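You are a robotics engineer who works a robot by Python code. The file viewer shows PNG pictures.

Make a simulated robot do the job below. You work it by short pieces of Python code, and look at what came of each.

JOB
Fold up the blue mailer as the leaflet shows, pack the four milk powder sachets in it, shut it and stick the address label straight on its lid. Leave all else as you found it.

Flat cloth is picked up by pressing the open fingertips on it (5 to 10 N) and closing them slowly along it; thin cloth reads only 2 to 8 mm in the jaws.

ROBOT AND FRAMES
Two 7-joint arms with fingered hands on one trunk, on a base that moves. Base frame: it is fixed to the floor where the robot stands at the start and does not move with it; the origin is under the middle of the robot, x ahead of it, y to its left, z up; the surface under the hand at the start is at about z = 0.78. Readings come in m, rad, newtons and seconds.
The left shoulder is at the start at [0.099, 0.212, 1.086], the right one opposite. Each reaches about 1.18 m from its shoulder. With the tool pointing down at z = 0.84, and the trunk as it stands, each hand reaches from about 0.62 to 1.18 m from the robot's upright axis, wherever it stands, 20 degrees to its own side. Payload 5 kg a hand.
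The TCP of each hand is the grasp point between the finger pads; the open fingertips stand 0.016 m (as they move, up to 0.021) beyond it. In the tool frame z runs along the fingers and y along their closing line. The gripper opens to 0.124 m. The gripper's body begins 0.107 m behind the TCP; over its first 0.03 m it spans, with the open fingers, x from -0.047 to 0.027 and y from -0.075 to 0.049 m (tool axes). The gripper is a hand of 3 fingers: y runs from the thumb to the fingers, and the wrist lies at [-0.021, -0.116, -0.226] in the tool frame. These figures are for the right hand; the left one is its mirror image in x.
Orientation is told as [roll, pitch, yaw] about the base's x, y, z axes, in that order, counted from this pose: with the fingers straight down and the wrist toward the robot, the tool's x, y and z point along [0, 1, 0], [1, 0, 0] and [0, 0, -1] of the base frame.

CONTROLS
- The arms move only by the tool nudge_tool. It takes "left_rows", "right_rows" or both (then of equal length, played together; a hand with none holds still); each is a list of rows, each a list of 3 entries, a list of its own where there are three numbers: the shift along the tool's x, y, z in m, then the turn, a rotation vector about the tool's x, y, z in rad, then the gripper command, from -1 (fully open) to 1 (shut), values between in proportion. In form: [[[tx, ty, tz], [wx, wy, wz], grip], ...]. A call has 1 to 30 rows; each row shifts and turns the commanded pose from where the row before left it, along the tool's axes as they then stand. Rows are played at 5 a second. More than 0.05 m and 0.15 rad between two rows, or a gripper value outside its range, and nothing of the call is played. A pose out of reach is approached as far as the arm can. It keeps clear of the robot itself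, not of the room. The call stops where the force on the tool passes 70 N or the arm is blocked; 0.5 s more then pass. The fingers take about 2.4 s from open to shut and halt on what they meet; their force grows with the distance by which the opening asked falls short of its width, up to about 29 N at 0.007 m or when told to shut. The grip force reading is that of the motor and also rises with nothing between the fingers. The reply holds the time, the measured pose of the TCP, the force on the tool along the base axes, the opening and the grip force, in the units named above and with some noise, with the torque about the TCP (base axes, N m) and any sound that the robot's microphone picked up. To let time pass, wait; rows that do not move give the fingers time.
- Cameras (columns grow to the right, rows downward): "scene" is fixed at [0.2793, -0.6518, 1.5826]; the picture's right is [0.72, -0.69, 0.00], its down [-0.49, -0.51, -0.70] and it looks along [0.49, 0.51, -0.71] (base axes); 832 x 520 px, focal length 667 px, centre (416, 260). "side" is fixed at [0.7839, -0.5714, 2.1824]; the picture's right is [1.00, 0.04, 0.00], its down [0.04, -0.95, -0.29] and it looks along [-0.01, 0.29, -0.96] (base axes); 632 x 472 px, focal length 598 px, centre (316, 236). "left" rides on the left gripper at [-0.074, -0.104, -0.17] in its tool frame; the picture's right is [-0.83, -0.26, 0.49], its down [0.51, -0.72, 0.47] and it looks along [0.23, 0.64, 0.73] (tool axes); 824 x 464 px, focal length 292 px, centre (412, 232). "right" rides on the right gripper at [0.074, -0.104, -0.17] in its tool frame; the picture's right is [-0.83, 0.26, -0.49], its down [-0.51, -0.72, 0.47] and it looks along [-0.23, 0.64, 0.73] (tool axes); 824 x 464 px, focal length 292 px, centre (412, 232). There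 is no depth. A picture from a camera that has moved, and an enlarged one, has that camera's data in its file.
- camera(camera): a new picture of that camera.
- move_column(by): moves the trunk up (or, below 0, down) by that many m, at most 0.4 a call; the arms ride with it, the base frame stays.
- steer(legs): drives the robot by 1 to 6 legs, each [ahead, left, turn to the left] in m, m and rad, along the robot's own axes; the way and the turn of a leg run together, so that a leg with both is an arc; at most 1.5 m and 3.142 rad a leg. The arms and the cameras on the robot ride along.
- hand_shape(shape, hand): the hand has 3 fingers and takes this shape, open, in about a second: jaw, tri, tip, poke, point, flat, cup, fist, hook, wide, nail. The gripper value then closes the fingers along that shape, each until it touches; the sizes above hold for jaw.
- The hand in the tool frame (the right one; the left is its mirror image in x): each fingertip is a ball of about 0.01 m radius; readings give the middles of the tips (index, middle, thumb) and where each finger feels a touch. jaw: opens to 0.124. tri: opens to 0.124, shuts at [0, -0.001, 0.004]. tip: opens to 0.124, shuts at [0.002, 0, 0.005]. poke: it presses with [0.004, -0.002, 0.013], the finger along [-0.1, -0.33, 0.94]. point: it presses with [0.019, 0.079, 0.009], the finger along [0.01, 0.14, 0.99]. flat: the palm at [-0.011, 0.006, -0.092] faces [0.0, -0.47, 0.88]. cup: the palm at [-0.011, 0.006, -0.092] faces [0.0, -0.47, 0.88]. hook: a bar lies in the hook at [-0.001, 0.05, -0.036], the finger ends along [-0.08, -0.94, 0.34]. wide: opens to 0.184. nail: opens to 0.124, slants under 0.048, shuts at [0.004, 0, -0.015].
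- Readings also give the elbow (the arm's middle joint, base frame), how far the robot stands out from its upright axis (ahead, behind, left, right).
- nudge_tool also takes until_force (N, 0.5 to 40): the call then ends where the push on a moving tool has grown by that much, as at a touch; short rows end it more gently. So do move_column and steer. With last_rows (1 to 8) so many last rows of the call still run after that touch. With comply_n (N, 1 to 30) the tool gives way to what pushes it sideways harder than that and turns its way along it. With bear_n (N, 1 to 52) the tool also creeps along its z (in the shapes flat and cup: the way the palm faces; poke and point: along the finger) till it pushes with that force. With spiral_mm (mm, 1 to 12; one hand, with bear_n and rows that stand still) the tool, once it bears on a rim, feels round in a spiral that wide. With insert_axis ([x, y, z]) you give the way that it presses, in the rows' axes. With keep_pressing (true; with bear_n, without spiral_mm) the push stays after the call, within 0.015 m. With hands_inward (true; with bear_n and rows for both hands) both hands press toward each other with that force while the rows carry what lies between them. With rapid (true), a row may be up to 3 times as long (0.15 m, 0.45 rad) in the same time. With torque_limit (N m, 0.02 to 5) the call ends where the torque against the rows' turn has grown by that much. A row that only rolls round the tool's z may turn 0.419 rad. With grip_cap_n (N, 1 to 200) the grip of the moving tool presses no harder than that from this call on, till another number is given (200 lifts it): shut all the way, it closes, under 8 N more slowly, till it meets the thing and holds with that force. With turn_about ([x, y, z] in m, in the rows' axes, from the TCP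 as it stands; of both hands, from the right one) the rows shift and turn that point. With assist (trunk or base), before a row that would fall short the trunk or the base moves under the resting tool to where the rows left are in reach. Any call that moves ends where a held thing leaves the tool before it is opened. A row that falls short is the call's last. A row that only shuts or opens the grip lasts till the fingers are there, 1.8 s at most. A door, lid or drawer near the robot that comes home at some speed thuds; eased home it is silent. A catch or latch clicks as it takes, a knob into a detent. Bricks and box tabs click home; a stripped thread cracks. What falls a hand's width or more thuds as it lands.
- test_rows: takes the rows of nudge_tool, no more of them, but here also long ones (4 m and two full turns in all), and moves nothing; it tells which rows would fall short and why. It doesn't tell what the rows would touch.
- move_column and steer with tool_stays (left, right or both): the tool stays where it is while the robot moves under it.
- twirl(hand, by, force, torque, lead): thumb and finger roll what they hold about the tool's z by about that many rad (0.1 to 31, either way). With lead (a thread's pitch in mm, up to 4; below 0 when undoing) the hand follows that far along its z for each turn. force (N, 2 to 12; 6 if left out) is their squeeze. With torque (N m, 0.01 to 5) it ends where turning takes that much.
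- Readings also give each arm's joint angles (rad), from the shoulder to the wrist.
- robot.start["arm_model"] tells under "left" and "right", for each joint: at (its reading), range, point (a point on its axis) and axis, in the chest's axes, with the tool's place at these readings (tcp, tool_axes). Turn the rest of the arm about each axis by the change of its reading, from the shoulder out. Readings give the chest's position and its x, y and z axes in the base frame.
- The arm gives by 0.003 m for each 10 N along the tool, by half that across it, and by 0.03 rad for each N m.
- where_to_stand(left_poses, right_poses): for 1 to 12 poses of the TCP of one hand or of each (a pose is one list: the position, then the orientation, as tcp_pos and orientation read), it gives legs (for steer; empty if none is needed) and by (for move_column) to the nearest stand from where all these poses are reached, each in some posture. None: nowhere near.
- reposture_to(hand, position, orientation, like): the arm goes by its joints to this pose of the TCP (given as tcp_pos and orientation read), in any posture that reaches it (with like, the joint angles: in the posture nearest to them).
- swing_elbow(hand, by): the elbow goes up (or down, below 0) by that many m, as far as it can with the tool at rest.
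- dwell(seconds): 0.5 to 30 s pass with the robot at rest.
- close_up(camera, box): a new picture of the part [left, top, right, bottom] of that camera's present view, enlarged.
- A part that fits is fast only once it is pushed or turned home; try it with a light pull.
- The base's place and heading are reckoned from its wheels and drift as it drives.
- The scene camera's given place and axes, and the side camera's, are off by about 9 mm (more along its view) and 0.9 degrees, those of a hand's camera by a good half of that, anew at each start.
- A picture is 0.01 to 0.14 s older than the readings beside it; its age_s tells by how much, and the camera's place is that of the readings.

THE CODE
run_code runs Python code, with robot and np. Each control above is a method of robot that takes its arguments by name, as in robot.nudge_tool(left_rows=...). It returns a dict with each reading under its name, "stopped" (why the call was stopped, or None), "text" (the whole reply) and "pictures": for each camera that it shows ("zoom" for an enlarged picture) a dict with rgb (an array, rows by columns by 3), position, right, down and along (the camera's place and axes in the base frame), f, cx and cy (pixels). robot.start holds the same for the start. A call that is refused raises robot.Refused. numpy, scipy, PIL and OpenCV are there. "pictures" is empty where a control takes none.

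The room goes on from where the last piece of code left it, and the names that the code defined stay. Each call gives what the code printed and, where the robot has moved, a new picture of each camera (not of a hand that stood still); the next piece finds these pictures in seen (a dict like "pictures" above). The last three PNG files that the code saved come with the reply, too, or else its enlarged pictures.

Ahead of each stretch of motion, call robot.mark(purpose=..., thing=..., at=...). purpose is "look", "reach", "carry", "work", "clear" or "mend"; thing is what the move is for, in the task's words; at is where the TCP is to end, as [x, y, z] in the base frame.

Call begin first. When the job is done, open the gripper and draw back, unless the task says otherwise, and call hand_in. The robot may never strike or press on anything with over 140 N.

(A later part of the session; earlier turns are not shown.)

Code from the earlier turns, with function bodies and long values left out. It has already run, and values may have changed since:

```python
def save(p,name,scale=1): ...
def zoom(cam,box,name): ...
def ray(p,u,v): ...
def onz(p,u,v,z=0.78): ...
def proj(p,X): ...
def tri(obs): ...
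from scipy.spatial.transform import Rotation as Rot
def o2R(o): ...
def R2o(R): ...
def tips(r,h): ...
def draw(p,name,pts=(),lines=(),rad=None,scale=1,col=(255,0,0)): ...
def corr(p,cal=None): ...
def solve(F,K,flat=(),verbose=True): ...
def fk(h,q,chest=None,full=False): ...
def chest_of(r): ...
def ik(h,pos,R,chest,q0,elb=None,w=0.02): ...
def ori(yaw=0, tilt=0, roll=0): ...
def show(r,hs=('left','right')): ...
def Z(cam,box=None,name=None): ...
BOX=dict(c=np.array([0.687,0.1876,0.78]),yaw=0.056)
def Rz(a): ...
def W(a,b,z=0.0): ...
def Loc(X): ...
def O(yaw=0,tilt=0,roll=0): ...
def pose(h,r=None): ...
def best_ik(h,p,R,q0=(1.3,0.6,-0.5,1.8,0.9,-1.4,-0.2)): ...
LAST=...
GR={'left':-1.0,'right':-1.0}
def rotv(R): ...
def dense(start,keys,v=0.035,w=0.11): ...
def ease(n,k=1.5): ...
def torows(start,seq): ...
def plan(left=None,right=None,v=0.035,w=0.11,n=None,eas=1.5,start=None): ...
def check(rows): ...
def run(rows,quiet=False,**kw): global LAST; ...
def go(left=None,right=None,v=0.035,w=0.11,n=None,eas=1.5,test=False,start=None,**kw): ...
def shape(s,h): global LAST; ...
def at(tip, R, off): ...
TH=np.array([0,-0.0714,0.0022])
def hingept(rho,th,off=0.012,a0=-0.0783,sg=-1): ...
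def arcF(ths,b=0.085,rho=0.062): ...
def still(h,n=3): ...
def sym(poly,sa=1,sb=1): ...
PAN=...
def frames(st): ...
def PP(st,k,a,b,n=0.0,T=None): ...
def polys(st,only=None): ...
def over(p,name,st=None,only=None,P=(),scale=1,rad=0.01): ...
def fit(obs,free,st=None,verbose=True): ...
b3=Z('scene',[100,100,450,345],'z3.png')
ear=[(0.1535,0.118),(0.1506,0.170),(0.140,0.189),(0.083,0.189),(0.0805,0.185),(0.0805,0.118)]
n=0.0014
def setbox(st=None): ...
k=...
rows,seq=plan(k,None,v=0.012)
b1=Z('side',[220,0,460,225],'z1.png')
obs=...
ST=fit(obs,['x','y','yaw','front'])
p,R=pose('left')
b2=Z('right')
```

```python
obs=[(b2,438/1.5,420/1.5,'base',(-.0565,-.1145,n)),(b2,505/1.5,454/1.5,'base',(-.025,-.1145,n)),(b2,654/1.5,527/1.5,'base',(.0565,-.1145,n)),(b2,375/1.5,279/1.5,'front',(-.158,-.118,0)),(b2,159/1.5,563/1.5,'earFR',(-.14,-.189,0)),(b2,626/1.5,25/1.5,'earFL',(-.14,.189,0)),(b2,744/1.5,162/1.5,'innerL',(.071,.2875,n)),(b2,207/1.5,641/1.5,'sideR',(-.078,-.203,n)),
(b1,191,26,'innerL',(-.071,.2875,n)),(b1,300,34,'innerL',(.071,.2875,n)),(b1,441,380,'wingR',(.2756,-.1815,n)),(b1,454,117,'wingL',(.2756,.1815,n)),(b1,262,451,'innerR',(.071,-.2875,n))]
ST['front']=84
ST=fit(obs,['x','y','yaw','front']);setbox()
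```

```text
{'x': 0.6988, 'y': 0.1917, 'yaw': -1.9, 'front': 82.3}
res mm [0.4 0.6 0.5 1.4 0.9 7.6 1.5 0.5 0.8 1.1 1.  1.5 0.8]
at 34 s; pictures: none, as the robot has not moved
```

```python
yaw=-26
def arcF(ths,b=0.085,rho=0.062):
    out=[]
    for th in ths:
        a,z=hingept(rho,th);Rr=O(yaw,38);out.append((at(W(a,b,z),Rr,TH),Rr,-1))
    return out
print(Loc(tips(LAST,'left')[2]))
k=[(at(W(-0.112,0.082,0.10),O(yaw,38),TH),O(yaw,38),-1)]+arcF([78,95,112,127],b=0.075,rho=0.064)
robot.mark(purpose='work',thing='blue mailer (over-fold front wall)',at=list(k[-1][0]))
rows,seq=plan(k,None,v=0.016)
rows['left']+=still('left',2)
r=run(rows);print(Loc(tips(LAST,'left')[2]))
b2=Z('right');over(b2,'z1.png',dict(ST,front=123),scale=1.5)
```

```text
[-0.0965  0.0917  0.1411]
t 37.2 stopped None
left [0.6986, 0.2428, 0.887] ori [ -0.3 -37.8 -27.7] F [-3.6, -0.1, 0.3] w 0.1191 gf 0.0 q [0.831, 0.764, -0.675, 2.166, 0.162, -0.679, 0.688] elb [0.2255, 0.6967, 0.8997]
left_mean force [-4.15, 0.35, -0.04]
left_touch [None, None, [0.003, -0.0697, 0.0102]]
right_mean force [1.18, 0.84, 25.35]
right_touch [[0.0132, 0.0176, 0.0159], None, [0.0041, -0.0212, 0.0158]]
["left joints allow a turn about the tool's z of: [0.873, -2.443]"]
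[-0.0528  0.0757  0.061 ]
at 37 s; pictures: scene, left, side, z1.png
```

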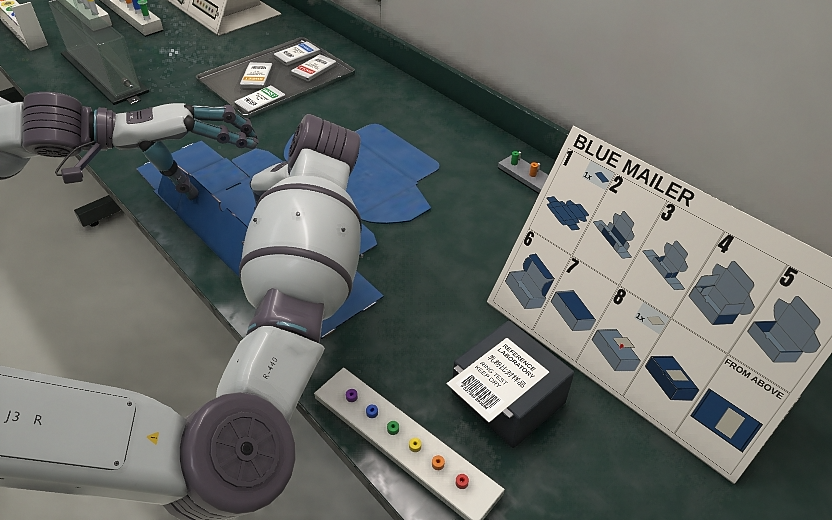

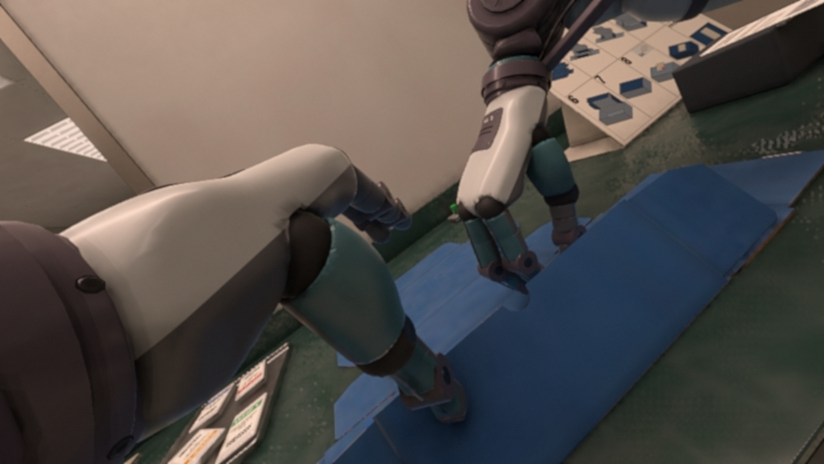

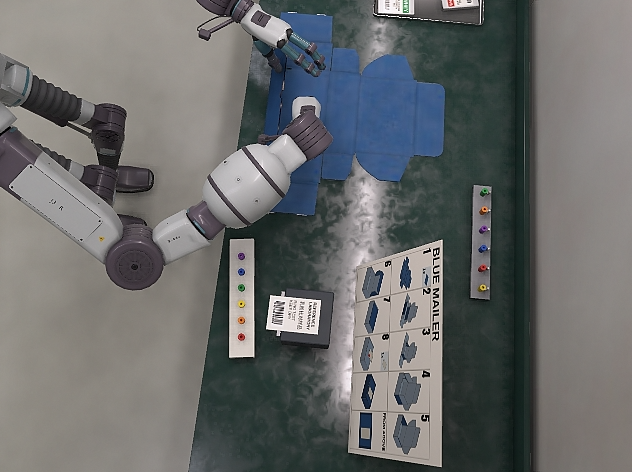

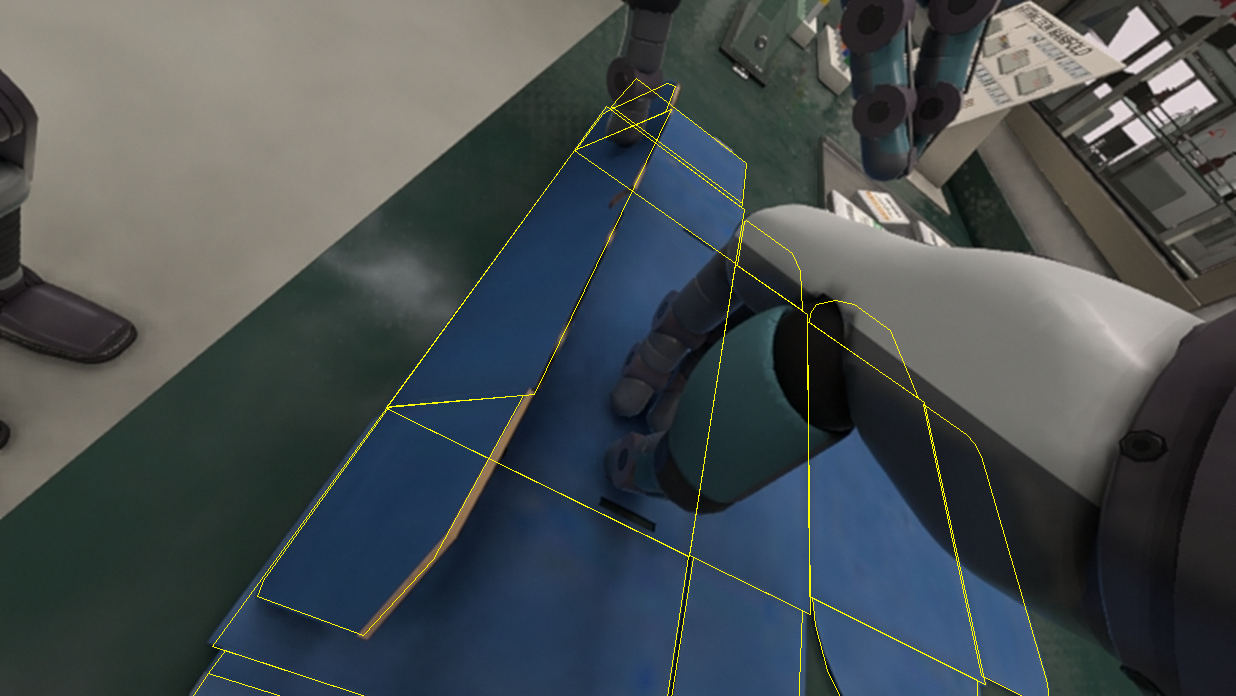

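```python
h1=Z('scene',[40,60,280,210],'z1.png');h2=Z('side',[185,0,335,112],'z2.png');h3=Z('left',[430,20,730,330],'z3.png')
```

```text
at 37 s; pictures: z1.png, z2.png, z3.png
```

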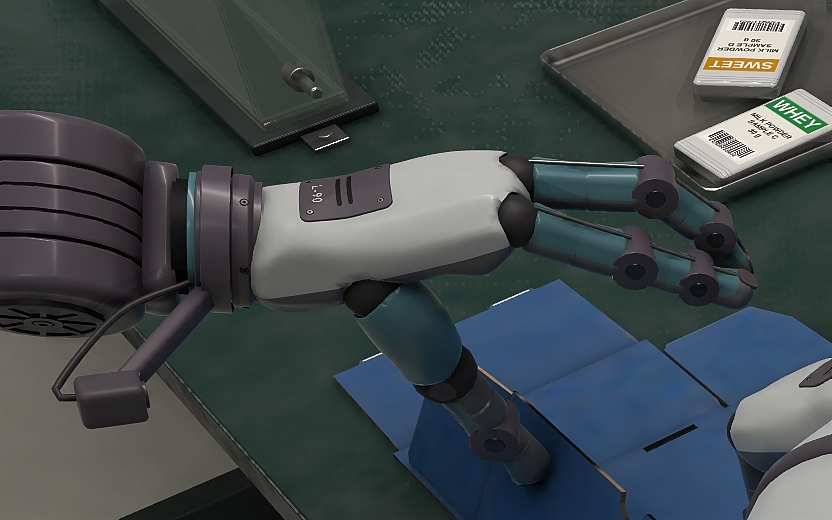

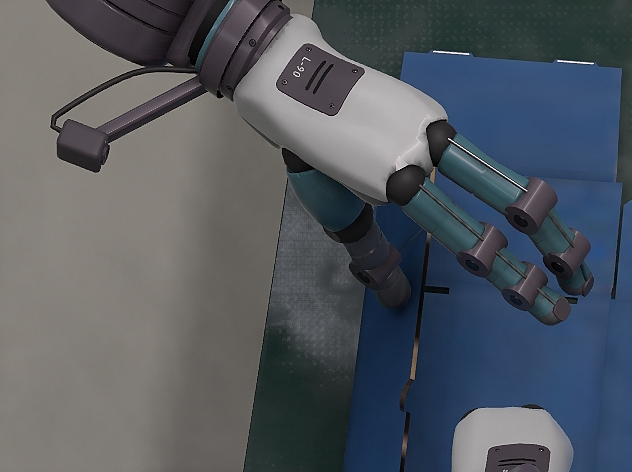

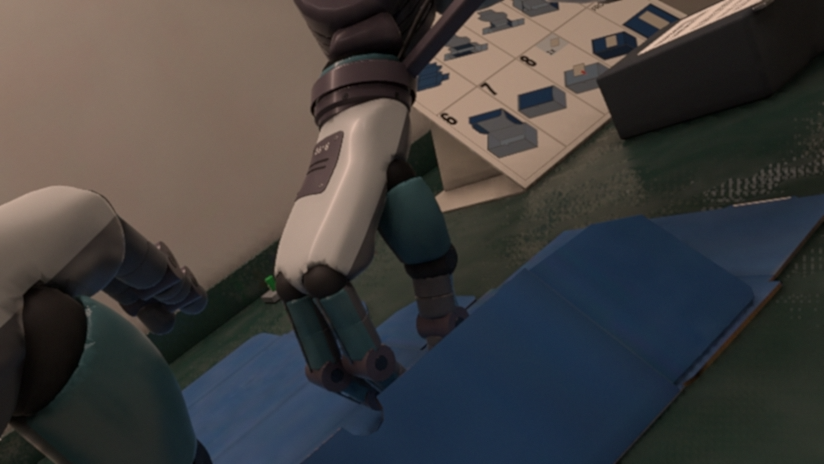

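```python
pL,RLm=pose('left')
J=dict(iMCP=((517,220),(406,187)),mMCP=((513,176),(441,141)),iPIP=((635,258),(482,250)),mPIP=((655,185),(531,207)),iDIP=((698,279),(525,286)),mDIP=((715,228),(567,253)),iTip=((734,287),(552,306)),
 tBase=((368,297),(299,158)),tMid=((447,376),(350,222)),tIP=((494,431),(375,265)),tTip=((528,463),(393,291)),flange=((228,238),(246,45)),cam=((113,402),(82,146)),palm1=((290,250),(275,90)))
for k,(u1,u2) in J.items():
    X,e=tri([(corr(h1),*u1),(corr(h2),*u2)]);print(k,RLm.T@(X-pL),np.round(e,4))
print(LAST['left_fingertips'])
# right hand (closed) from the left camera: intersect with the finger planes
pR,RRm=pose('right')
def onplane(p,u,v,X0,nrm):
    o,d=ray(corr(p),u,v);return o+d*((X0-o)@nrm)/(d@nrm)
for k,uv,x in[('iMCP',(323,280),0.008),('iPIP',(372,366),0.009),('mPIP',(330,374),-0.016),('tBase',(400,175),0.008),('tMid',(432,262),0.01),('tIP',(440,322),0.005)]:
    print(k,RRm.T@(onplane(h3,*uv,pR+RRm[:,0]*x,RRm[:,0])-pR))
```

```text
iMCP [-0.0159  0.038  -0.0963] [0.0008 0.0008]
mMCP [ 0.018   0.0402 -0.0973] [0.0015 0.0015]
iPIP [-0.0115  0.0552 -0.0435] [0.0003 0.0003]
mPIP [ 0.0142  0.0806 -0.0503] [0.0002 0.0002]
iDIP [-0.0087  0.0646 -0.013 ] [0.0004 0.0004]
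mDIP [ 0.0156  0.0812 -0.0138] [0.0002 0.0002]
iTip [-0.0066  0.0717  0.0042] [0.0001 0.0001]
tBase [-0.0148 -0.0369 -0.1181] [0.0005 0.0005]
tMid [-0.0044 -0.0544 -0.0597] [0.0013 0.0013]
tIP [-0.0015 -0.0675 -0.0218] [0.001 0.001]
tTip [ 0.0008 -0.074   0.0033] [0.0002 0.0002]
flange [ 0.0214 -0.0697 -0.1673] [0.0003 0.0003]
cam [-0.0745 -0.1153 -0.1868] [0.0002 0.0002]
palm1 [ 0.0069 -0.0496 -0.1485] [0.0014 0.0014]
[[-0.009, 0.0708, 0.0033], [0.0162, 0.0726, 0.0049], [0.0, -0.0729, 0.0017]]
iMCP [ 0.008   0.0335 -0.0953]
iPIP [ 0.009   0.0357 -0.0346]
mPIP [-0.016   0.051  -0.0352]
tBase [ 0.008  -0.0453 -0.1178]
tMid [ 0.01   -0.0343 -0.0623]
tIP [ 0.005  -0.0225 -0.0248]
at 37 s; pictures: none, as the robot has not moved
```

```python
OPEN=dict(iM=(.012,.037,-.096),iP=(.011,.056,-.043),iD=(.009,.065,-.016),iT=(.009,.071,.004),mM=(-.017,.039,-.097),mP=(-.015,.080,-.050),mD=(-.016,.080,-.017),mT=(-.016,.072,.005),tB=(.013,-.040,-.118),tM=(.005,-.054,-.060),tI=(.002,-.066,-.022),tT=(0,-.072,.002))
SHUT=dict(OPEN,iP=(.009,.034,-.035),iD=(.009,.024,-.013),iT=(.008,.010,.005),mP=(-.016,.049,-.035),mD=(-.016,.031,-.010),mT=(-.016,.010,.005),tM=(.007,-.033,-.062),tI=(.003,-.018,-.023),tT=(0,-.011,.004))
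def hand_spheres(h,g):
    s=(g+1)/2;P={k:(1-s)*np.array(OPEN[k])+s*np.array(SHUT[k]) for k in OPEN}
    P.update(fl=np.array([-.021,-.070,-.167]),wr=np.array([-.021,-.116,-.226]),cam=np.array([.0745,-.113,-.185]),pa=np.array([-.003,-.045,-.145]),pb=np.array([-.022,-.045,-.145]))
    caps=[('idx','iM','iP',.012),('idx','iP','iD',.012),('idxT','iD','iT',.010),('mid','mM','mP',.012),('mid','mP','mD',.012),('midT','mD','mT',.010),('thb','tB','tM',.019),('thb','tM','tI',.012),('thbT','tI','tT',.010),('palm','pa','iM',.018),('palm','pb','mM',.018),('flange','fl','fl',.036),('wrist','wr','wr',.062),('cam','cam','cam',.021),('cam','cam','fl',.007)]
    C=[];Rr=[];N=[]
    for nme,a,b,r in caps:
        m=max(1,int(np.linalg.norm(P[a]-P[b])/0.008)+1)
        for t in np.linspace(0,1,m): C.append(P[a]*(1-t)+P[b]*t);Rr.append(r);N.append(nme)
    C=np.array(C)
    if h=='left': C[:,0]*=-1
    return C,np.array(Rr),np.array(N)
def tipoff(h,g,k):
    s=(g+1)/2;v=(1-s)*np.array(OPEN[k])+s*np.array(SHUT[k]);return v*([-1,1,1] if h=='left' else 1)
def world_spheres(h,p,R,g,q=None):
    C,r,N=hand_spheres(h,g);C=C@R.T+p
    if q is not None:
        P=fk(h,q,chest_of(LAST),True)[2];w,e=P[5],P[3]
        ex=[(w+(P[4]-w)*t,rr) for t,rr in((.25,.05),(.45,.078),(.6,.078),(.8,.06),(1,.05))]+[(e,.075)]
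        C=np.vstack([C]+[c for c,_ in ex]);r=np.concatenate([r,[x for _,x in ex]]);N=np.concatenate([N,['forearm']*5+['elbow']])
    return C,r,N
def dist_panel(C,k,T):
    R,t=T[k];L=(C-t)@R;poly=np.array(PAN[k][3]);A=poly;B=np.roll(poly,-1,0);E=B-A
    d=L[:,None,:2]-A[None];cr=E[None,:,0]*d[:,:,1]-E[None,:,1]*d[:,:,0]
    ins=(cr>=0).all(1)|(cr<=0).all(1)
    tt=np.clip((d*E[None]).sum(2)/(E*E).sum(1),0,1);e=np.linalg.norm(d-tt[:,:,None]*E[None],axis=2).min(1)
    return np.sqrt(np.where(ins,0,e)**2+L[:,2]**2)-0.0014
def edge_x(y): return 0.5505+0.0505*y
def boxdist(C,c,half,yaw=0):
    L=np.abs((C-c)@Rz(yaw))-half;return np.linalg.norm(np.maximum(L,0),axis=1)+np.minimum(L.max(1),0)
OBST={'table':(np.array([0.5505+0.4,-0.02,0.76]),np.array([0.4,1.5,0.02]),-0.0505),'tray':(np.array([1.043,0.578,0.785]),np.array([0.155,0.11,0.012]),-0.03),'rack':(np.array([0.59,-0.315,0.795]),np.array([0.035,0.145,0.02]),-0.0),'dispenser':(np.array([0.76,-0.36,0.817]),np.array([0.06,0.06,0.038]),-0.05),'case':(np.array([0.75,0.86,0.88]),np.array([0.05,0.17,0.1]),-0.05),'leaflet':(np.array([0.98,-0.45,0.9]),np.array([0.11,0.23,0.145]),-0.05)}
def clear(h,p,R,g,st,thr=0.012,q=None,other=None):
    C,r,N=world_spheres(h,p,R,g,q);T=frames(st);out={}
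    def add(name,d):
        for nm in set(N[d<thr]): out[f'{nm}-{name}']=round(float(d[N==nm].min()*1000))
    for k in PAN: add(k,dist_panel(C,k,T)-r)
    for k,o in OBST.items(): add(k,boxdist(C,*o)-r)
    if other is not None:
        C2,r2,N2=other;D=np.linalg.norm(C[:,None]-C2[None],axis=2)-r[:,None]-r2[None]
        add('other',D.min(1)-0.01)
    return dict(sorted(out.items(),key=lambda kv:kv[1]))
def tilted(st,deg,af=-0.03):
    s=dict(st);c=np.array([st['x'],st['y'],st['z']]);Rb=Rz(np.radians(st['yaw']));f=c+Rb@np.array([af,0,-0.0014])
    Rt=Rb@Rot.from_euler('y',-deg,degrees=True).as_matrix()@Rb.T;c2=f+Rt@(c-f);s.update(x=c2[0],y=c2[1],z=c2[2],pitch=-deg);return s,f,Rt
ST['front']=90
S1=dict(ST,x=0.590,y=0.195,yaw=-2.9)
qL=np.array([1.2,0.7,-0.6,1.3,1.0,-1.3,-0.2])
for td,back,lid,af,ps,rl in[(35,-9,-4,0.25,-40,-72),(20,10,3,0.24,-40,-72),(0,35,8,0.23,-40,-72),(0,60,9,0.21,-40,-68),(0,90,10,0.20,-40,-62),(0,122,12,0.20,-35,-55)]:
    s,f,Rt=tilted(S1,td);s.update(back=back,lid=lid)
    R=ori(ps-3,0,rl);tip=PP(s,'lid',af,0.07,-0.0115)
    p=at(tip,R,tipoff('left',0.8,'iT'))
    qL,e,er,P=ik('left',p,R,chest_of(LAST),qL)
    print(td,back,np.round(p,3),np.round(qL,2),round(e,3),clear('left',p,R,0.8,s,q=qL))
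```

```text
35 -9 [0.805 0.27  0.896] [ 1.29  0.29 -0.26  0.9   1.71 -1.65 -0.12] 0.0 {'thb-wingL': -15, 'thbT-wingL': -8, 'thbT-lid': -6, 'thb-lid': -5, 'idx-lid': -2, 'idx-tuck': -2, 'idxT-lid': 0, 'idx-wingL': 3, 'palm-tuck': 6}
20 10 [0.802 0.27  0.887] [ 1.28  0.29 -0.26  0.9   1.71 -1.65 -0.13] 0.0 {'thb-wingL': -17, 'thbT-wingL': -9, 'thbT-lid': -8, 'thb-lid': -6, 'idxT-lid': 0, 'idx-lid': 4, 'idx-wingL': 10, 'idx-tuck': 11}
0 35 [0.791 0.27  0.861] [ 1.25  0.29 -0.26  0.91  1.71 -1.64 -0.16] 0.0 {'thb-wingL': -20, 'thbT-lid': -10, 'thbT-wingL': -10, 'thb-lid': -6, 'idxT-lid': 0, 'idx-lid': 7}
0 60 [0.734 0.274 0.889] [ 1.1   0.36 -0.24  1.25  1.71 -1.61 -0.01] 0.0 {'thb-wingL': -16, 'thbT-wingL': -10, 'thbT-lid': -8, 'thb-lid': -6, 'idxT-lid': 0}
0 90 [0.67  0.277 0.899] [ 0.97  0.43 -0.21  1.53  1.67 -1.57  0.08] 0.0 {'thb-wingL': -13, 'thbT-wingL': -11, 'thbT-lid': -8, 'thb-lid': -7, 'idxT-lid': 0, 'midT-lid': 4}
0 122 [0.601 0.281 0.883] [ 0.78  0.49 -0.16  1.82  1.56 -1.48  0.15] 0.0 {'thbT-lid': -10, 'thbT-wingL': -9, 'midT-lid': -8, 'thb-wingL': -6, 'thb-lid': -5, 'idxT-lid': 0, 'midT-back': 10}
at 37 s; pictures: none, as the robot has not moved
```

```python
def touch_pose(h,R,g,st,k,a,b,side=-1):
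    """TCP so that the nearest fingertip touches panel k from its outer side (side=-1), tips' middle over (a,b)"""
    Rk,tk=frames(st)[k];nrm=Rk[:,2]*side
    tp=np.array([tipoff(h,g,x) for x in('iT','mT','tT')])@R.T
    d=tp@nrm;i=np.argmin(d)
    return Rk@np.array([a,b,0])+tk+nrm*0.0114-tp[i]
states=[(35,-9,-4,0.25),(20,10,3,0.24),(0,35,8,0.23),(0,60,9,0.21),(0,90,10,0.20),(0,122,12,0.20)]
for td,back,lid,af in states:
    s,f,Rt=tilted(S1,td);s.update(back=back,lid=lid);res=[]
    for ps in(-30,-45,-60,-75):
        for rl in(-85,-75,-65,-50):
            for tw in(-30,0,30):
                R=ori(ps-3,0,rl)@Rz(np.radians(tw));p=touch_pose('left',R,0.8,s,'lid',af,0.075)
                c=clear('left',p,R,0.8,s,thr=0.03);c={k:v for k,v in c.items() if 'T-lid' not in k and not(k.endswith('-lid') and k[:3] in('thb','idx','mid') and v>=0)}
                m=min(c.values()) if c else 30
                res.append((m,ps,rl,tw,p,R,c))
    res.sort(key=lambda x:-x[0]);print(td,back);k=0
    for m,ps,rl,tw,p,R,c in res[:12]:
        q,e,er,P=ik('left',p,R,chest_of(LAST),np.array([1.1,0.4,-0.3,1.2,1.7,-1.6,0]))
        if e<0.002 and er<0.01 and k<4: k+=1;print('   ',m,ps,rl,tw,np.round(q,2),list(c.items())[:3])
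```

```text
35 -9
    -7 -30 -50 -30 [ 1.27  0.4  -0.43  1.34  1.19 -1.48  0.6 ] [('thb-lid', -7), ('idx-tuck', -4), ('palm-tuck', 0)]
    -8 -45 -85 0 [ 1.49  0.17 -0.27  0.41  1.78 -1.8  -0.24] [('thb-wingL', -8), ('thb-lid', -1), ('thbT-wingL', 5)]
    -11 -30 -75 30 [ 1.26  0.22 -0.12  0.76  1.89 -1.67 -0.6 ] [('idx-wingL', -11), ('idx-lid', -10), ('thb-wingL', -5)]
20 10
    -1 -45 -85 0 [ 1.48  0.17 -0.27  0.42  1.78 -1.79 -0.25] [('thb-wingL', -1), ('thbT-wingL', 7), ('idx-tuck', 21)]
    -4 -30 -75 30 [ 1.25  0.22 -0.12  0.76  1.89 -1.67 -0.61] [('thb-wingL', -4), ('idx-lid', -2), ('idx-wingL', -2)]
    -6 -45 -85 -30 [ 1.44  0.24 -0.41  0.65  1.65 -1.75  0.28] [('thb-wingL', -6), ('thbT-wingL', 8), ('thb-tuck', 16)]
0 35
    5 -45 -85 0 [ 1.45  0.17 -0.27  0.42  1.78 -1.79 -0.28] [('thb-wingL', 5), ('wrist-tray', 8), ('thbT-wingL', 10)]
    1 -45 -85 -30 [ 1.4   0.25 -0.41  0.66  1.65 -1.73  0.26] [('thb-wingL', 1), ('thbT-wingL', 10), ('thb-tuck', 27)]
    -1 -45 -65 30 [ 1.53  0.17 -0.28  0.28  1.75 -1.91 -0.96] [('idx-lid', -1), ('thb-wingL', 2), ('idx-wingL', 5)]
    -1 -60 -75 -30 [ 1.6   0.16 -0.53  0.37  1.51 -1.86 -0.08] [('thb-wingL', -1), ('thb-tuck', 9), ('thbT-wingL', 13)]
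0 60
    24 -75 -85 -30 [ 1.69  0.2  -1.3   0.38  2.26 -1.99 -0.12] [('thbT-wingL', 24), ('thb-wingL', 26), ('midT-back', 27)]
    24 -75 -75 -30 [ 1.54  0.24 -0.73  0.65  1.71 -1.99 -0.03] [('thbT-wingL', 24), ('thb-wingL', 24)]
    23 -75 -75 0 [ 1.74  0.19 -1.64  0.33  2.75 -1.99 -0.64] [('thbT-wingL', 23), ('thb-wingL', 23)]
    22 -75 -65 -30 [ 1.47  0.25 -0.58  0.85  1.52 -1.96 -0.02] [('thb-wingL', 22), ('thbT-wingL', 23)]
0 90
    24 -75 -50 0 [ 1.3   0.33 -0.48  1.22  1.68 -1.94 -0.34] [('thbT-wingL', 24), ('midT-back', 25), ('thb-wingL', 26)]
    22 -60 -85 0 [ 1.18  0.27 -0.31  1.03  1.93 -1.91  0.02] [('midT-back', 22), ('thbT-wingL', 22), ('thb-wingL', 22)]
    22 -60 -75 0 [ 1.19  0.3  -0.34  1.11  1.86 -1.87 -0.05] [('thbT-wingL', 22), ('thb-wingL', 22), ('midT-back', 24)]
    22 -60 -75 30 [ 1.24  0.24 -0.35  0.93  2.09 -1.99 -0.49] [('thbT-wingL', 22), ('thb-wingL', 22)]
0 122
    24 -75 -75 30 [ 1.28  0.39 -0.81  1.04  2.41 -1.99 -0.6 ] [('thbT-wingL', 24), ('thb-wingL', 26)]
    24 -75 -65 30 [ 1.26  0.39 -0.71  1.13  2.24 -1.99 -0.64] [('thbT-wingL', 24), ('thb-wingL', 27)]
    24 -75 -50 30 [ 1.23  0.38 -0.58  1.29  2.01 -1.99 -0.7 ] [('thbT-wingL', 24), ('thb-wingL', 29), ('midT-back', 30)]
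    23 -60 -50 30 [ 1.08  0.34 -0.32  1.42  1.85 -1.9  -0.56] [('thbT-wingL', 23), ('thb-wingL', 25), ('midT-back', 28)]
at 37 s; pictures: none, as the robot has not moved
```

```python
c1=Z('scene',[0,0,200,125],'z1.png');c2=Z('right',[460,0,600,90],'z2.png')
```

```text
at 37 s; pictures: z1.png, z2.png
```

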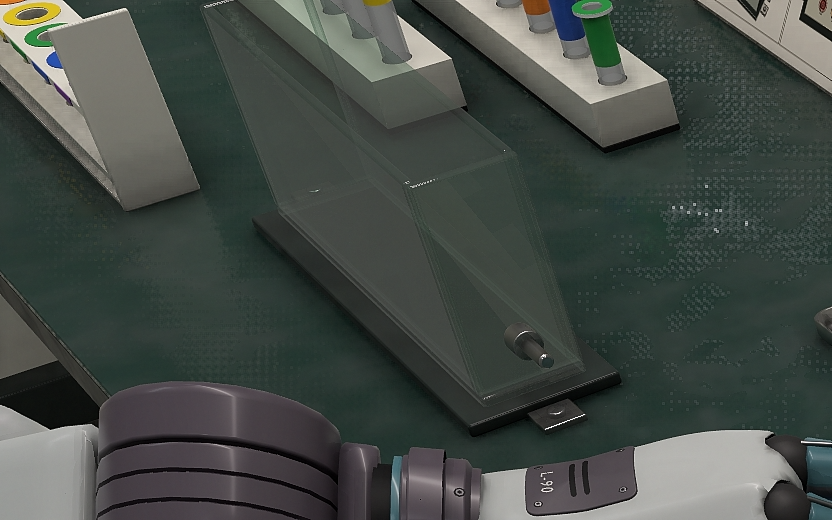

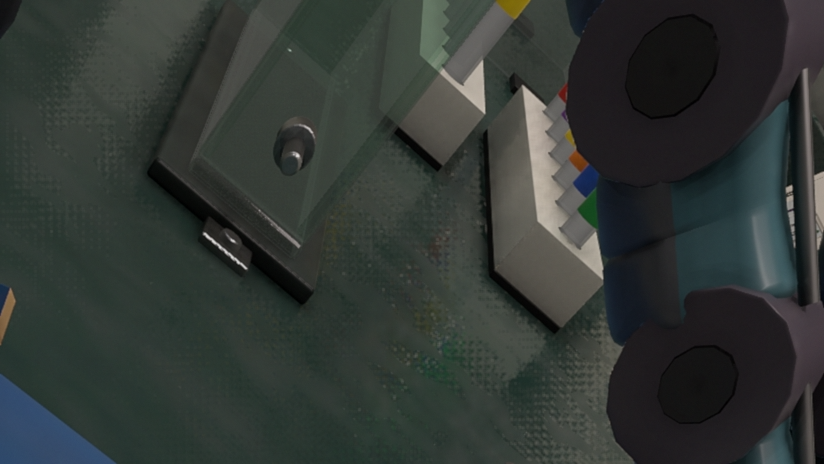

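```python
A=onz(corr(c1),472,432,0.78);B=onz(corr(c1),621,385,0.78);Cc=onz(corr(c1),253,224,0.78);print(A,B,Cc,onz(corr(c1),556,428,0.785))
print(onplane(c1,408,184,A+[0,0.012,0],np.array([0,1,0.])))
print('leaflet2',onz(corr(c1),831,95,0.78),'rack',onz(corr(c1),605,152,0.78),'holder',onz(corr(c1),127,209,0.78))
OBST['case']=(np.array([0.755,0.87,0.87]),np.array([0.05,0.15,0.09]),-0.05)
def sim(seq,st,h,other=None,q=None,thr=0.01,every=1,ignore=()):
    q=np.array(LAST[h+'_joint angles']) if q is None else q
    for i,(p,R,g) in enumerate(seq[h]):
        q,e,er,P=ik(h,p,R,chest_of(LAST),q)
        if i%every and i!=len(seq[h])-1: continue
        oh='right' if h=='left' else 'left'
        o=world_spheres(oh,*seq[oh][i]) if oh in seq else world_spheres(oh,*pose(oh),GR[oh],LAST[oh+'_joint angles'])
        s=st(i/(len(seq[h])-1)) if callable(st) else st
        c={k:v for k,v in clear(h,p,R,g,s,thr,q,o).items() if not any(x in k for x in ignore)}
        if c or e>0.002 or er>0.01: print(h,i,np.round(p,3),'ikerr %.3f %.3f'%(e,er) if e>0.002 or er>0.01 else '',c)
    print(h,'end q',np.round(q,2),'elbow',np.round(P[3],2));return q
ST.update(x=0.6995,y=0.1920,yaw=-2.2,front=90);setbox()
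p,R=pose('left')
Rw=ori(-35,0,-80)
kl=[(p+[-0.035,0.008,0.02],R,-1),(p+[-0.03,0.04,0.09],R,-0.7),(np.array([0.72,0.38,0.98]),ori(-30,20,-45),0.2),(np.array([0.78,0.42,0.90]),Rw,0.95)]
gB=1-2*0.08/0.124
RB=O(12,0)
pr,Rr=pose('right')
kr=[(pr+[0,0,0.012],Rr,0.8),(W(0.012,-0.06,0.035),O(60,0),0.4),(W(-0.001,-0.01,0.028),RB,gB)]
rows,seq=plan(kl,kr,v=0.03)
sim(seq,ST,'left');sim(seq,ST,'right');check(rows)
```

```text
[0.7179 0.7357 0.78  ] [0.798  0.7245 0.78  ] [0.7318 1.0346 0.78  ] [0.7489 0.7004 0.785 ]
[0.733  0.7477 0.9103]
leaflet2 [1.0653 0.9487 0.78  ] rack [0.9248 0.976  0.78  ] holder [0.6863 1.103  0.78  ]
left 0 [0.684 0.245 0.892]  {'thbT-front': -7, 'thb-front': -6}
left 1 [0.664 0.25  0.904]  {'thbT-front': -2}
left 16 [0.759 0.411 0.937]  {'wrist-case': 6, 'forearm-case': 9}
left 17 [0.768 0.416 0.921]  {'forearm-case': -12, 'wrist-case': -11}
left 18 [0.776 0.419 0.907]  {'forearm-case': -22, 'wrist-case': -15}
left 19 [0.78 0.42 0.9 ]  {'forearm-case': -23, 'wrist-case': -13}
left end q [ 1.27  0.62 -0.58  0.91  2.26 -1.52 -0.16] elbow [0.38 0.64 0.97]
right end q [ 1.08  0.37 -0.81  1.93  0.28 -1.55  0.73] elbow [ 0.35 -0.19  0.87]
20 rows: every row is in reach
left fingertips at the last pose, as now bent (base frame): [[0.836, 0.376, 0.908], [0.839, 0.378, 0.884], [0.72, 0.461, 0.899]]
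right fingertips at the last pose, as now bent (base frame): [[0.712, 0.191, 0.79], [0.716, 0.169, 0.791], [0.681, 0.178, 0.791]]
at 37 s; pictures: scene, side
```

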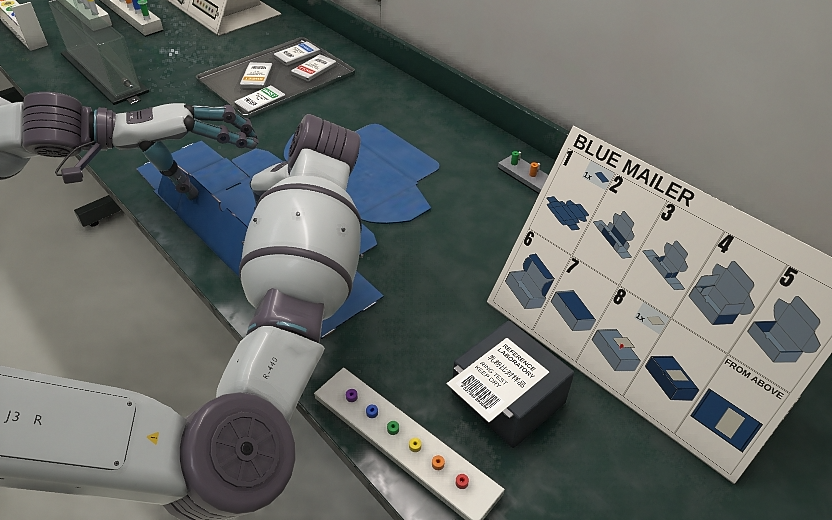

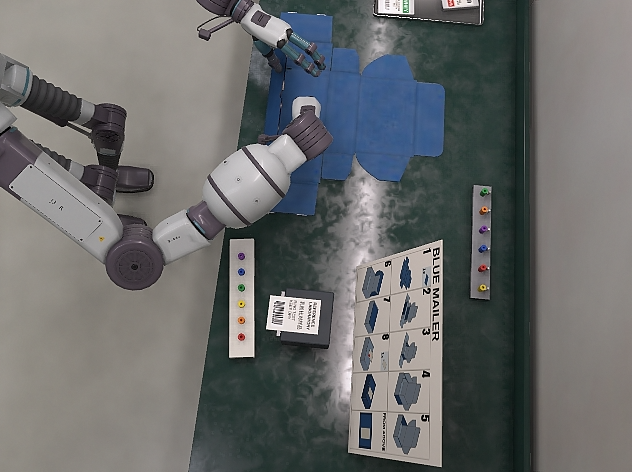

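```python
OBST['case']=(np.array([0.765,0.885,0.847]),np.array([0.043,0.152,0.068]),-0.06)
Rw=ori(-42,0,-68)
kl=[(p+[-0.035,0.008,0.02],R,-1),(p+[-0.03,0.04,0.09],R,-0.7),(np.array([0.72,0.345,1.0]),ori(-30,20,-40),0.2),(np.array([0.795,0.385,0.96]),Rw,0.95)]
rows,seq=plan(kl,kr,v=0.03)
sim(seq,ST,'left');sim(seq,ST,'right')
robot.mark(purpose='reach',thing='blue mailer (base and lid)',at=list(kr[-1][0]))
r=run(rows);print(Loc(tips(LAST,'right')[0]),Loc(tips(LAST,'right')[1]),Loc(tips(LAST,'right')[2]))
b1=Z('side',[220,0,460,225],'z1.png');over(b1,'z1.png')
b2=Z('right');over(b2,'z2.png',scale=1.5)
```

```text
left 0 [0.684 0.245 0.892]  {'thbT-front': -7, 'thb-front': -6}
left 1 [0.664 0.25  0.904]  {'thbT-front': -2}
left end q [ 1.41  0.61 -0.63  0.98  2.11 -1.56 -0.14] elbow [0.41 0.64 1.01]
right end q [ 1.08  0.37 -0.81  1.93  0.28 -1.55  0.73] elbow [ 0.34 -0.19  0.87]
t 42.4 stopped None
left [0.7953, 0.3844, 0.9604] ori [-68.   -0.3 -42. ] F [0.4, 0.0, -0.2] w 0.0029 gf 0.0 q [1.435, 0.639, -0.723, 0.984, 2.19, -1.525, -0.168] elb [0.4121, 0.6436, 1.0224]
right [0.6988, 0.1799, 0.7986] ori [ 0.2 -0.4  9.6] F [-1.5, -2.0, 6.5] w 0.0817 gf 0.0 q [1.068, 0.38, -0.82, 1.934, 0.276, -1.524, 0.74] elb [0.342, -0.1951, 0.8642]
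right_touch [None, [-0.0143, 0.0485, 0.0161], [0.0045, -0.0586, 0.0159]]
["left joints allow a turn about the tool's z of: [0.698, -2.094]", "right joints allow a turn about the tool's z of: [0.873, -4.014]"]
[0.0466 0.0076 0.0139] [ 0.0518 -0.0165  0.0142] [-0.0501 -0.023   0.0137]
at 42 s; pictures: scene, right, left, side, z1.png, z2.png
```

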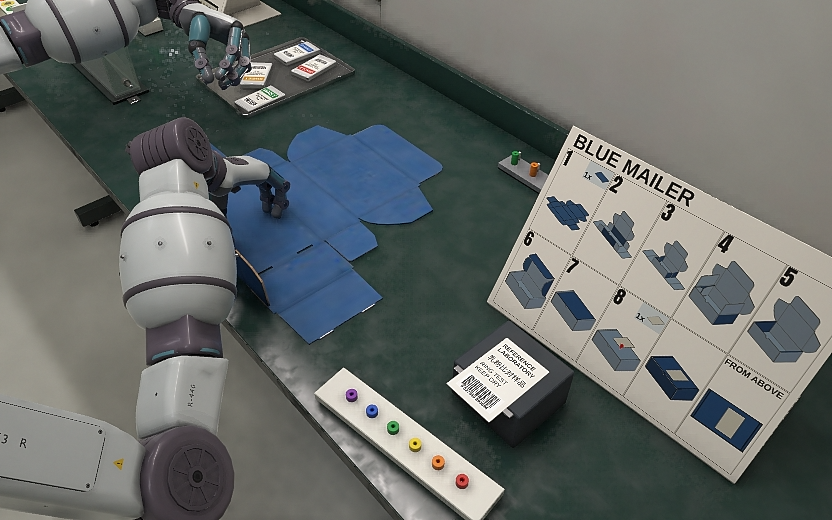

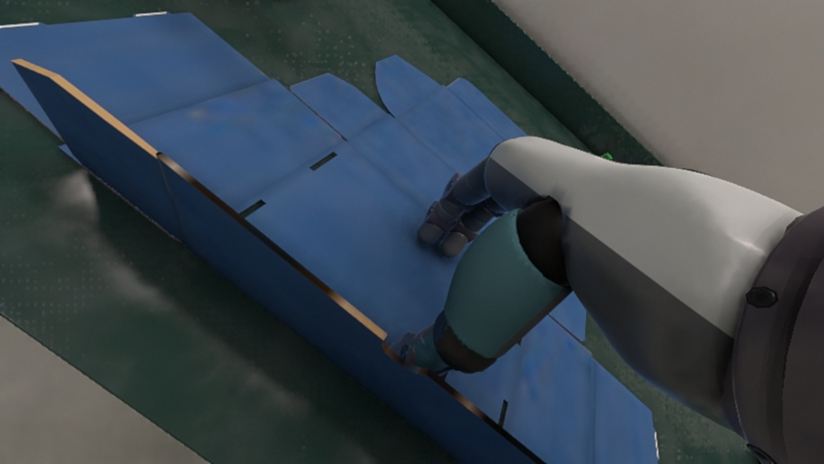

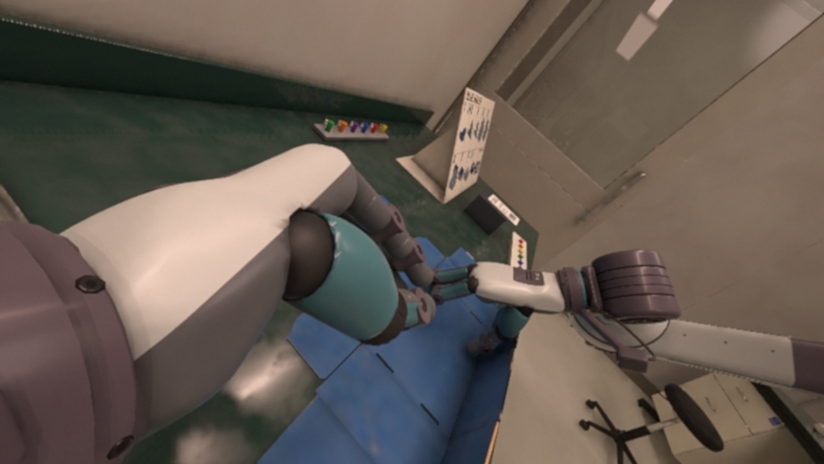

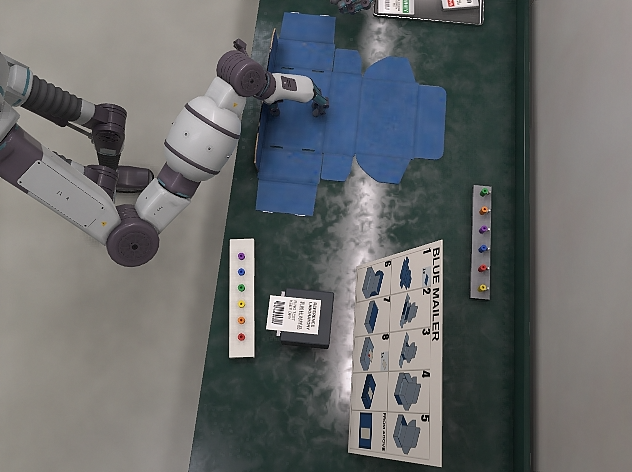

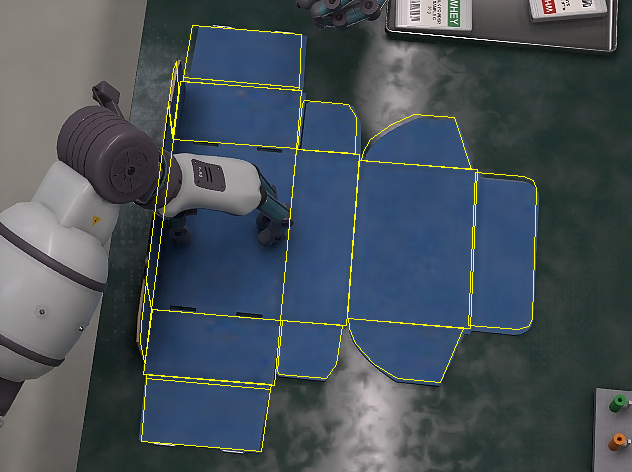

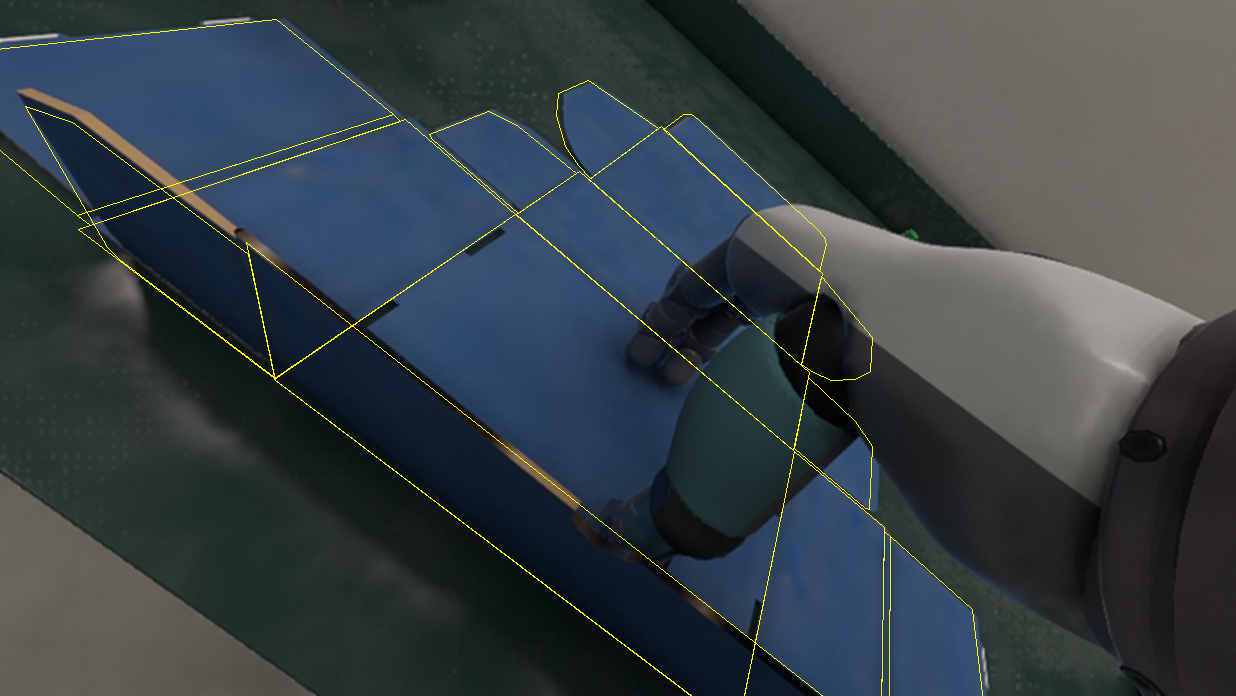

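```python
def cmd_pose(h):
    p,R=pose(h);F=np.array(LAST.get(h+'_mean force') if False else LAST[h+'_ft_force']);
    if np.linalg.norm(F)<2: return p,R
    Ft=R.T@F;return p-R@(Ft*np.array([.00015,.00015,.0003])),R
p,R=pose('right')
tgt=p+[-0.110,-0.025,0]
robot.mark(purpose='carry',thing='blue mailer (slide to the table edge)',at=list(tgt))
rows,seq=plan(None,[(tgt,Rz(np.radians(-0.6))@R,GR['right'])],v=0.014)
check(rows)
r=run(rows,bear_n=6)
b1=Z('side',[180,0,420,225],'z1.png');over(b1,'z1.png',dict(ST,x=0.589,y=0.167,yaw=-2.9))
b2=Z('right');over(b2,'z2.png',dict(ST,x=0.589,y=0.167,yaw=-2.9),scale=1.5)
```

```text
10 rows: every row is in reach
right fingertips at the last pose, as now bent (base frame): [[0.635, 0.172, 0.791], [0.639, 0.148, 0.79], [0.537, 0.147, 0.792]]
t 44.8 stopped None
right [0.5888, 0.1553, 0.7991] ori [ 0.2 -0.2  9.3] F [2.6, -0.3, 5.8] w 0.0754 gf 0.9 q [0.916, 0.475, -0.819, 2.204, 0.215, -1.623, 0.806] elb [0.278, -0.2393, 0.8437]
right_touch [None, [-0.0136, 0.0479, 0.0156], [0.0047, -0.0563, 0.0078]]
["right joints allow a turn about the tool's z of: [1.396, -4.363]"]
at 45 s; pictures: scene, right, side, z1.png, z2.png
```

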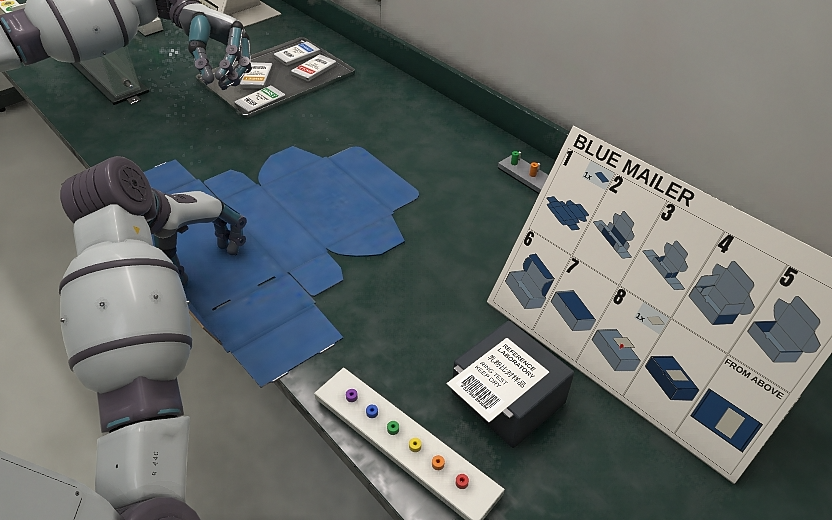

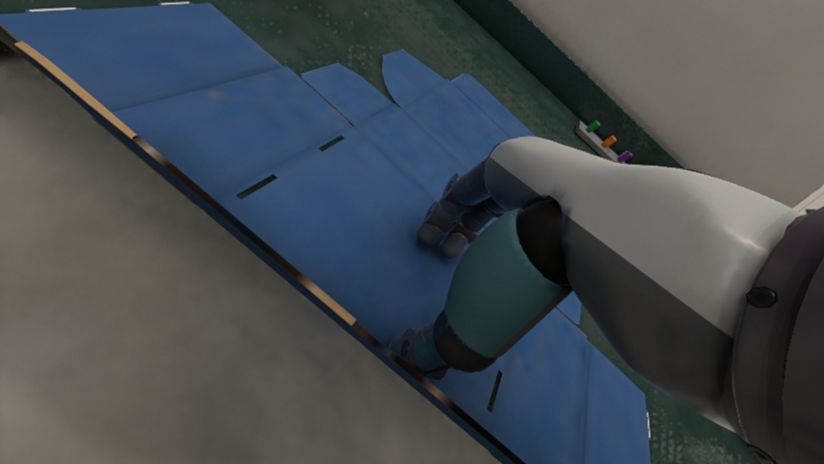

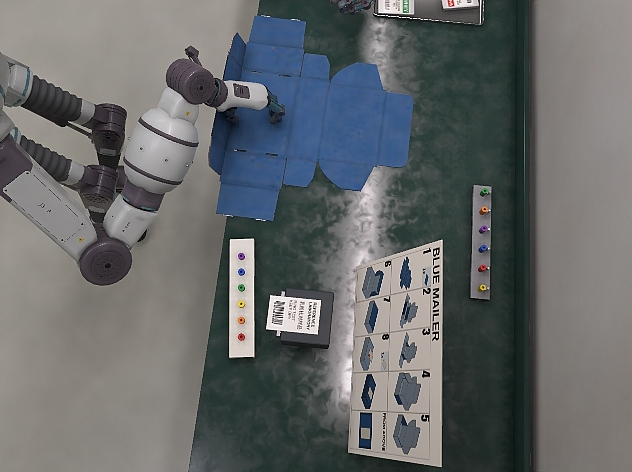

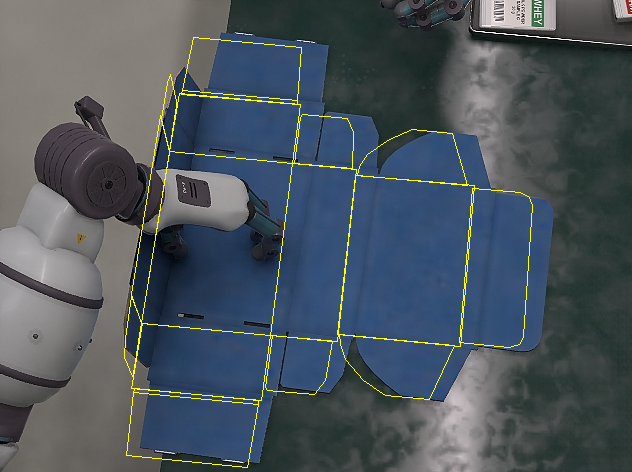

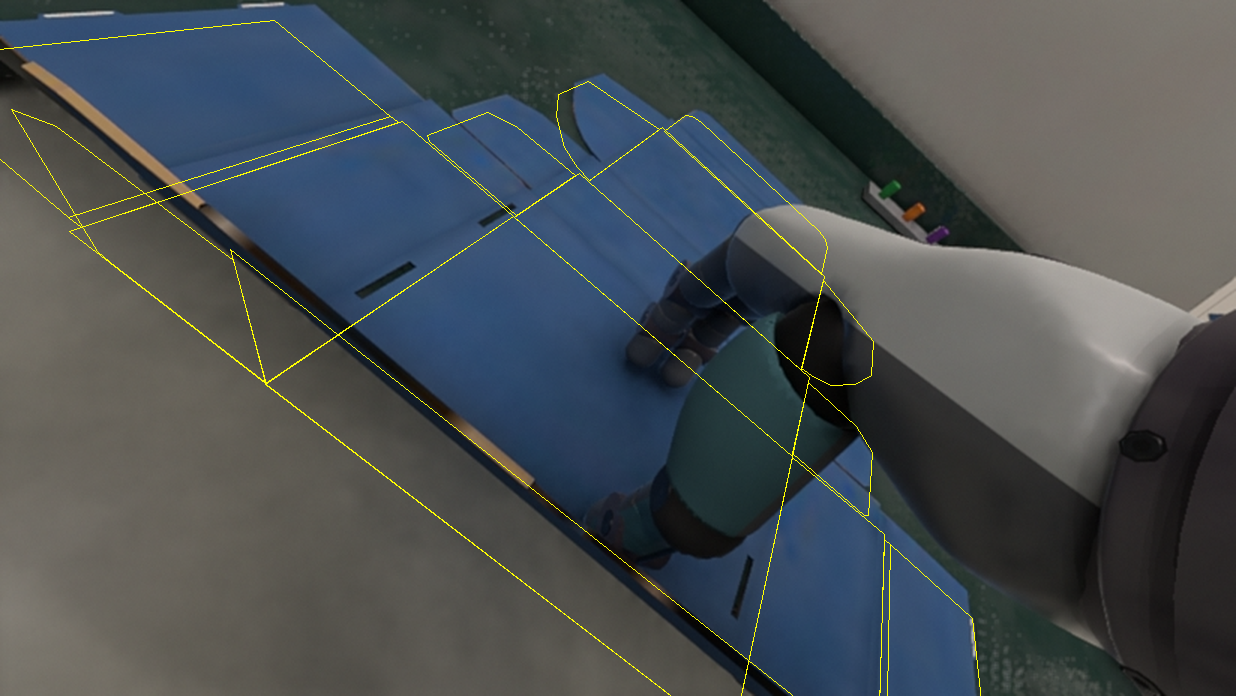

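```python
obs=[(b1,221,33,'innerL',(-.071,.2875,n)),(b1,328,45,'innerL',(.071,.2875,n)),(b1,444,401,'wingR',(.2756,-.1815,n)),(b1,477,137,'wingL',(.2756,.1815,n)),(b1,260,463,'innerR',(.071,-.2875,n)),(b1,141,448,'innerR',(-.071,-.2875,n)),
(b2,358/1.5,296/1.5,'base',(-.0565,.1145,n)),(b2,412/1.5,264/1.5,'base',(-.025,.1145,n)),(b2,515/1.5,207/1.5,'base',(.0565,.1145,n)),(b2,750/1.5,557/1.5,'base',(-.025,-.1145,n)),(b2,735/1.5,616/1.5,'base',(-.0565,-.1145,n)),(b2,206/1.5,207/1.5,'front',(-.158,.118,0)),(b2,25/1.5,67/1.5,'earFL',(-.14,.189,0))]
ST.update(x=0.61,y=0.167,yaw=-4,front=80)
ST=fit(obs,['x','y','yaw','front']);setbox()
print([Loc(t) for t in tips(LAST,'right')],Loc([edge_x(0.17),0.17,0.78]),Loc([edge_x(-0.1),-0.1,0.78]),Loc([edge_x(0.45),0.45,0.78]))
```

```text
{'x': 0.614, 'y': 0.1756, 'yaw': -4.9, 'front': 72.1}
res mm [1.8 1.3 0.8 3.  1.1 2.  1.2 1.5 0.4 1.1 1.8 2.3 3.8]
[array([ 0.0222, -0.0016,  0.0145]), array([ 0.0283, -0.0247,  0.0144]), array([-0.0693, -0.034 ,  0.0159])] [-0.0542 -0.0103  0.    ] [-0.0448 -0.2805  0.    ] [-0.0639  0.2699  0.    ]
at 45 s; pictures: none, as the robot has not moved
```

```python
p,R=pose('right')
tgt=p+[-0.013,-0.002,0]
rows,seq=plan(None,[(tgt,R,GR['right'])],v=0.005)
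rows['right']=[[[0,0,-0.001],[0,0,0],GR['right']]]+rows['right']+still('right',2)
r=run(rows,bear_n=2)
b1=Z('side',[180,0,420,225],'z1.png');over(b1,'z1.png',dict(ST,x=0.596,y=0.175,front=85))
b2=Z('right');over(b2,'z2.png',dict(ST,x=0.596,y=0.175,front=85),scale=1.5)
```

```text
t 46.7 stopped None
right [0.5748, 0.1531, 0.7991] ori [0.3 0.1 9.5] F [0.9, -0.2, 1.1] w 0.0762 gf 0.8 q [0.899, 0.483, -0.82, 2.238, 0.211, -1.641, 0.812] elb [0.2694, -0.2431, 0.8413]
left_mean force [0.1, -0.12, -0.26]
right_mean force [1.35, -0.2, 2.57]
right_touch [None, [-0.0129, 0.0479, 0.016], [0.0049, -0.0585, 0.006]]
["right joints allow a turn about the tool's z of: [0.524, -4.363]"]
at 47 s; pictures: scene, right, side, z1.png, z2.png
```

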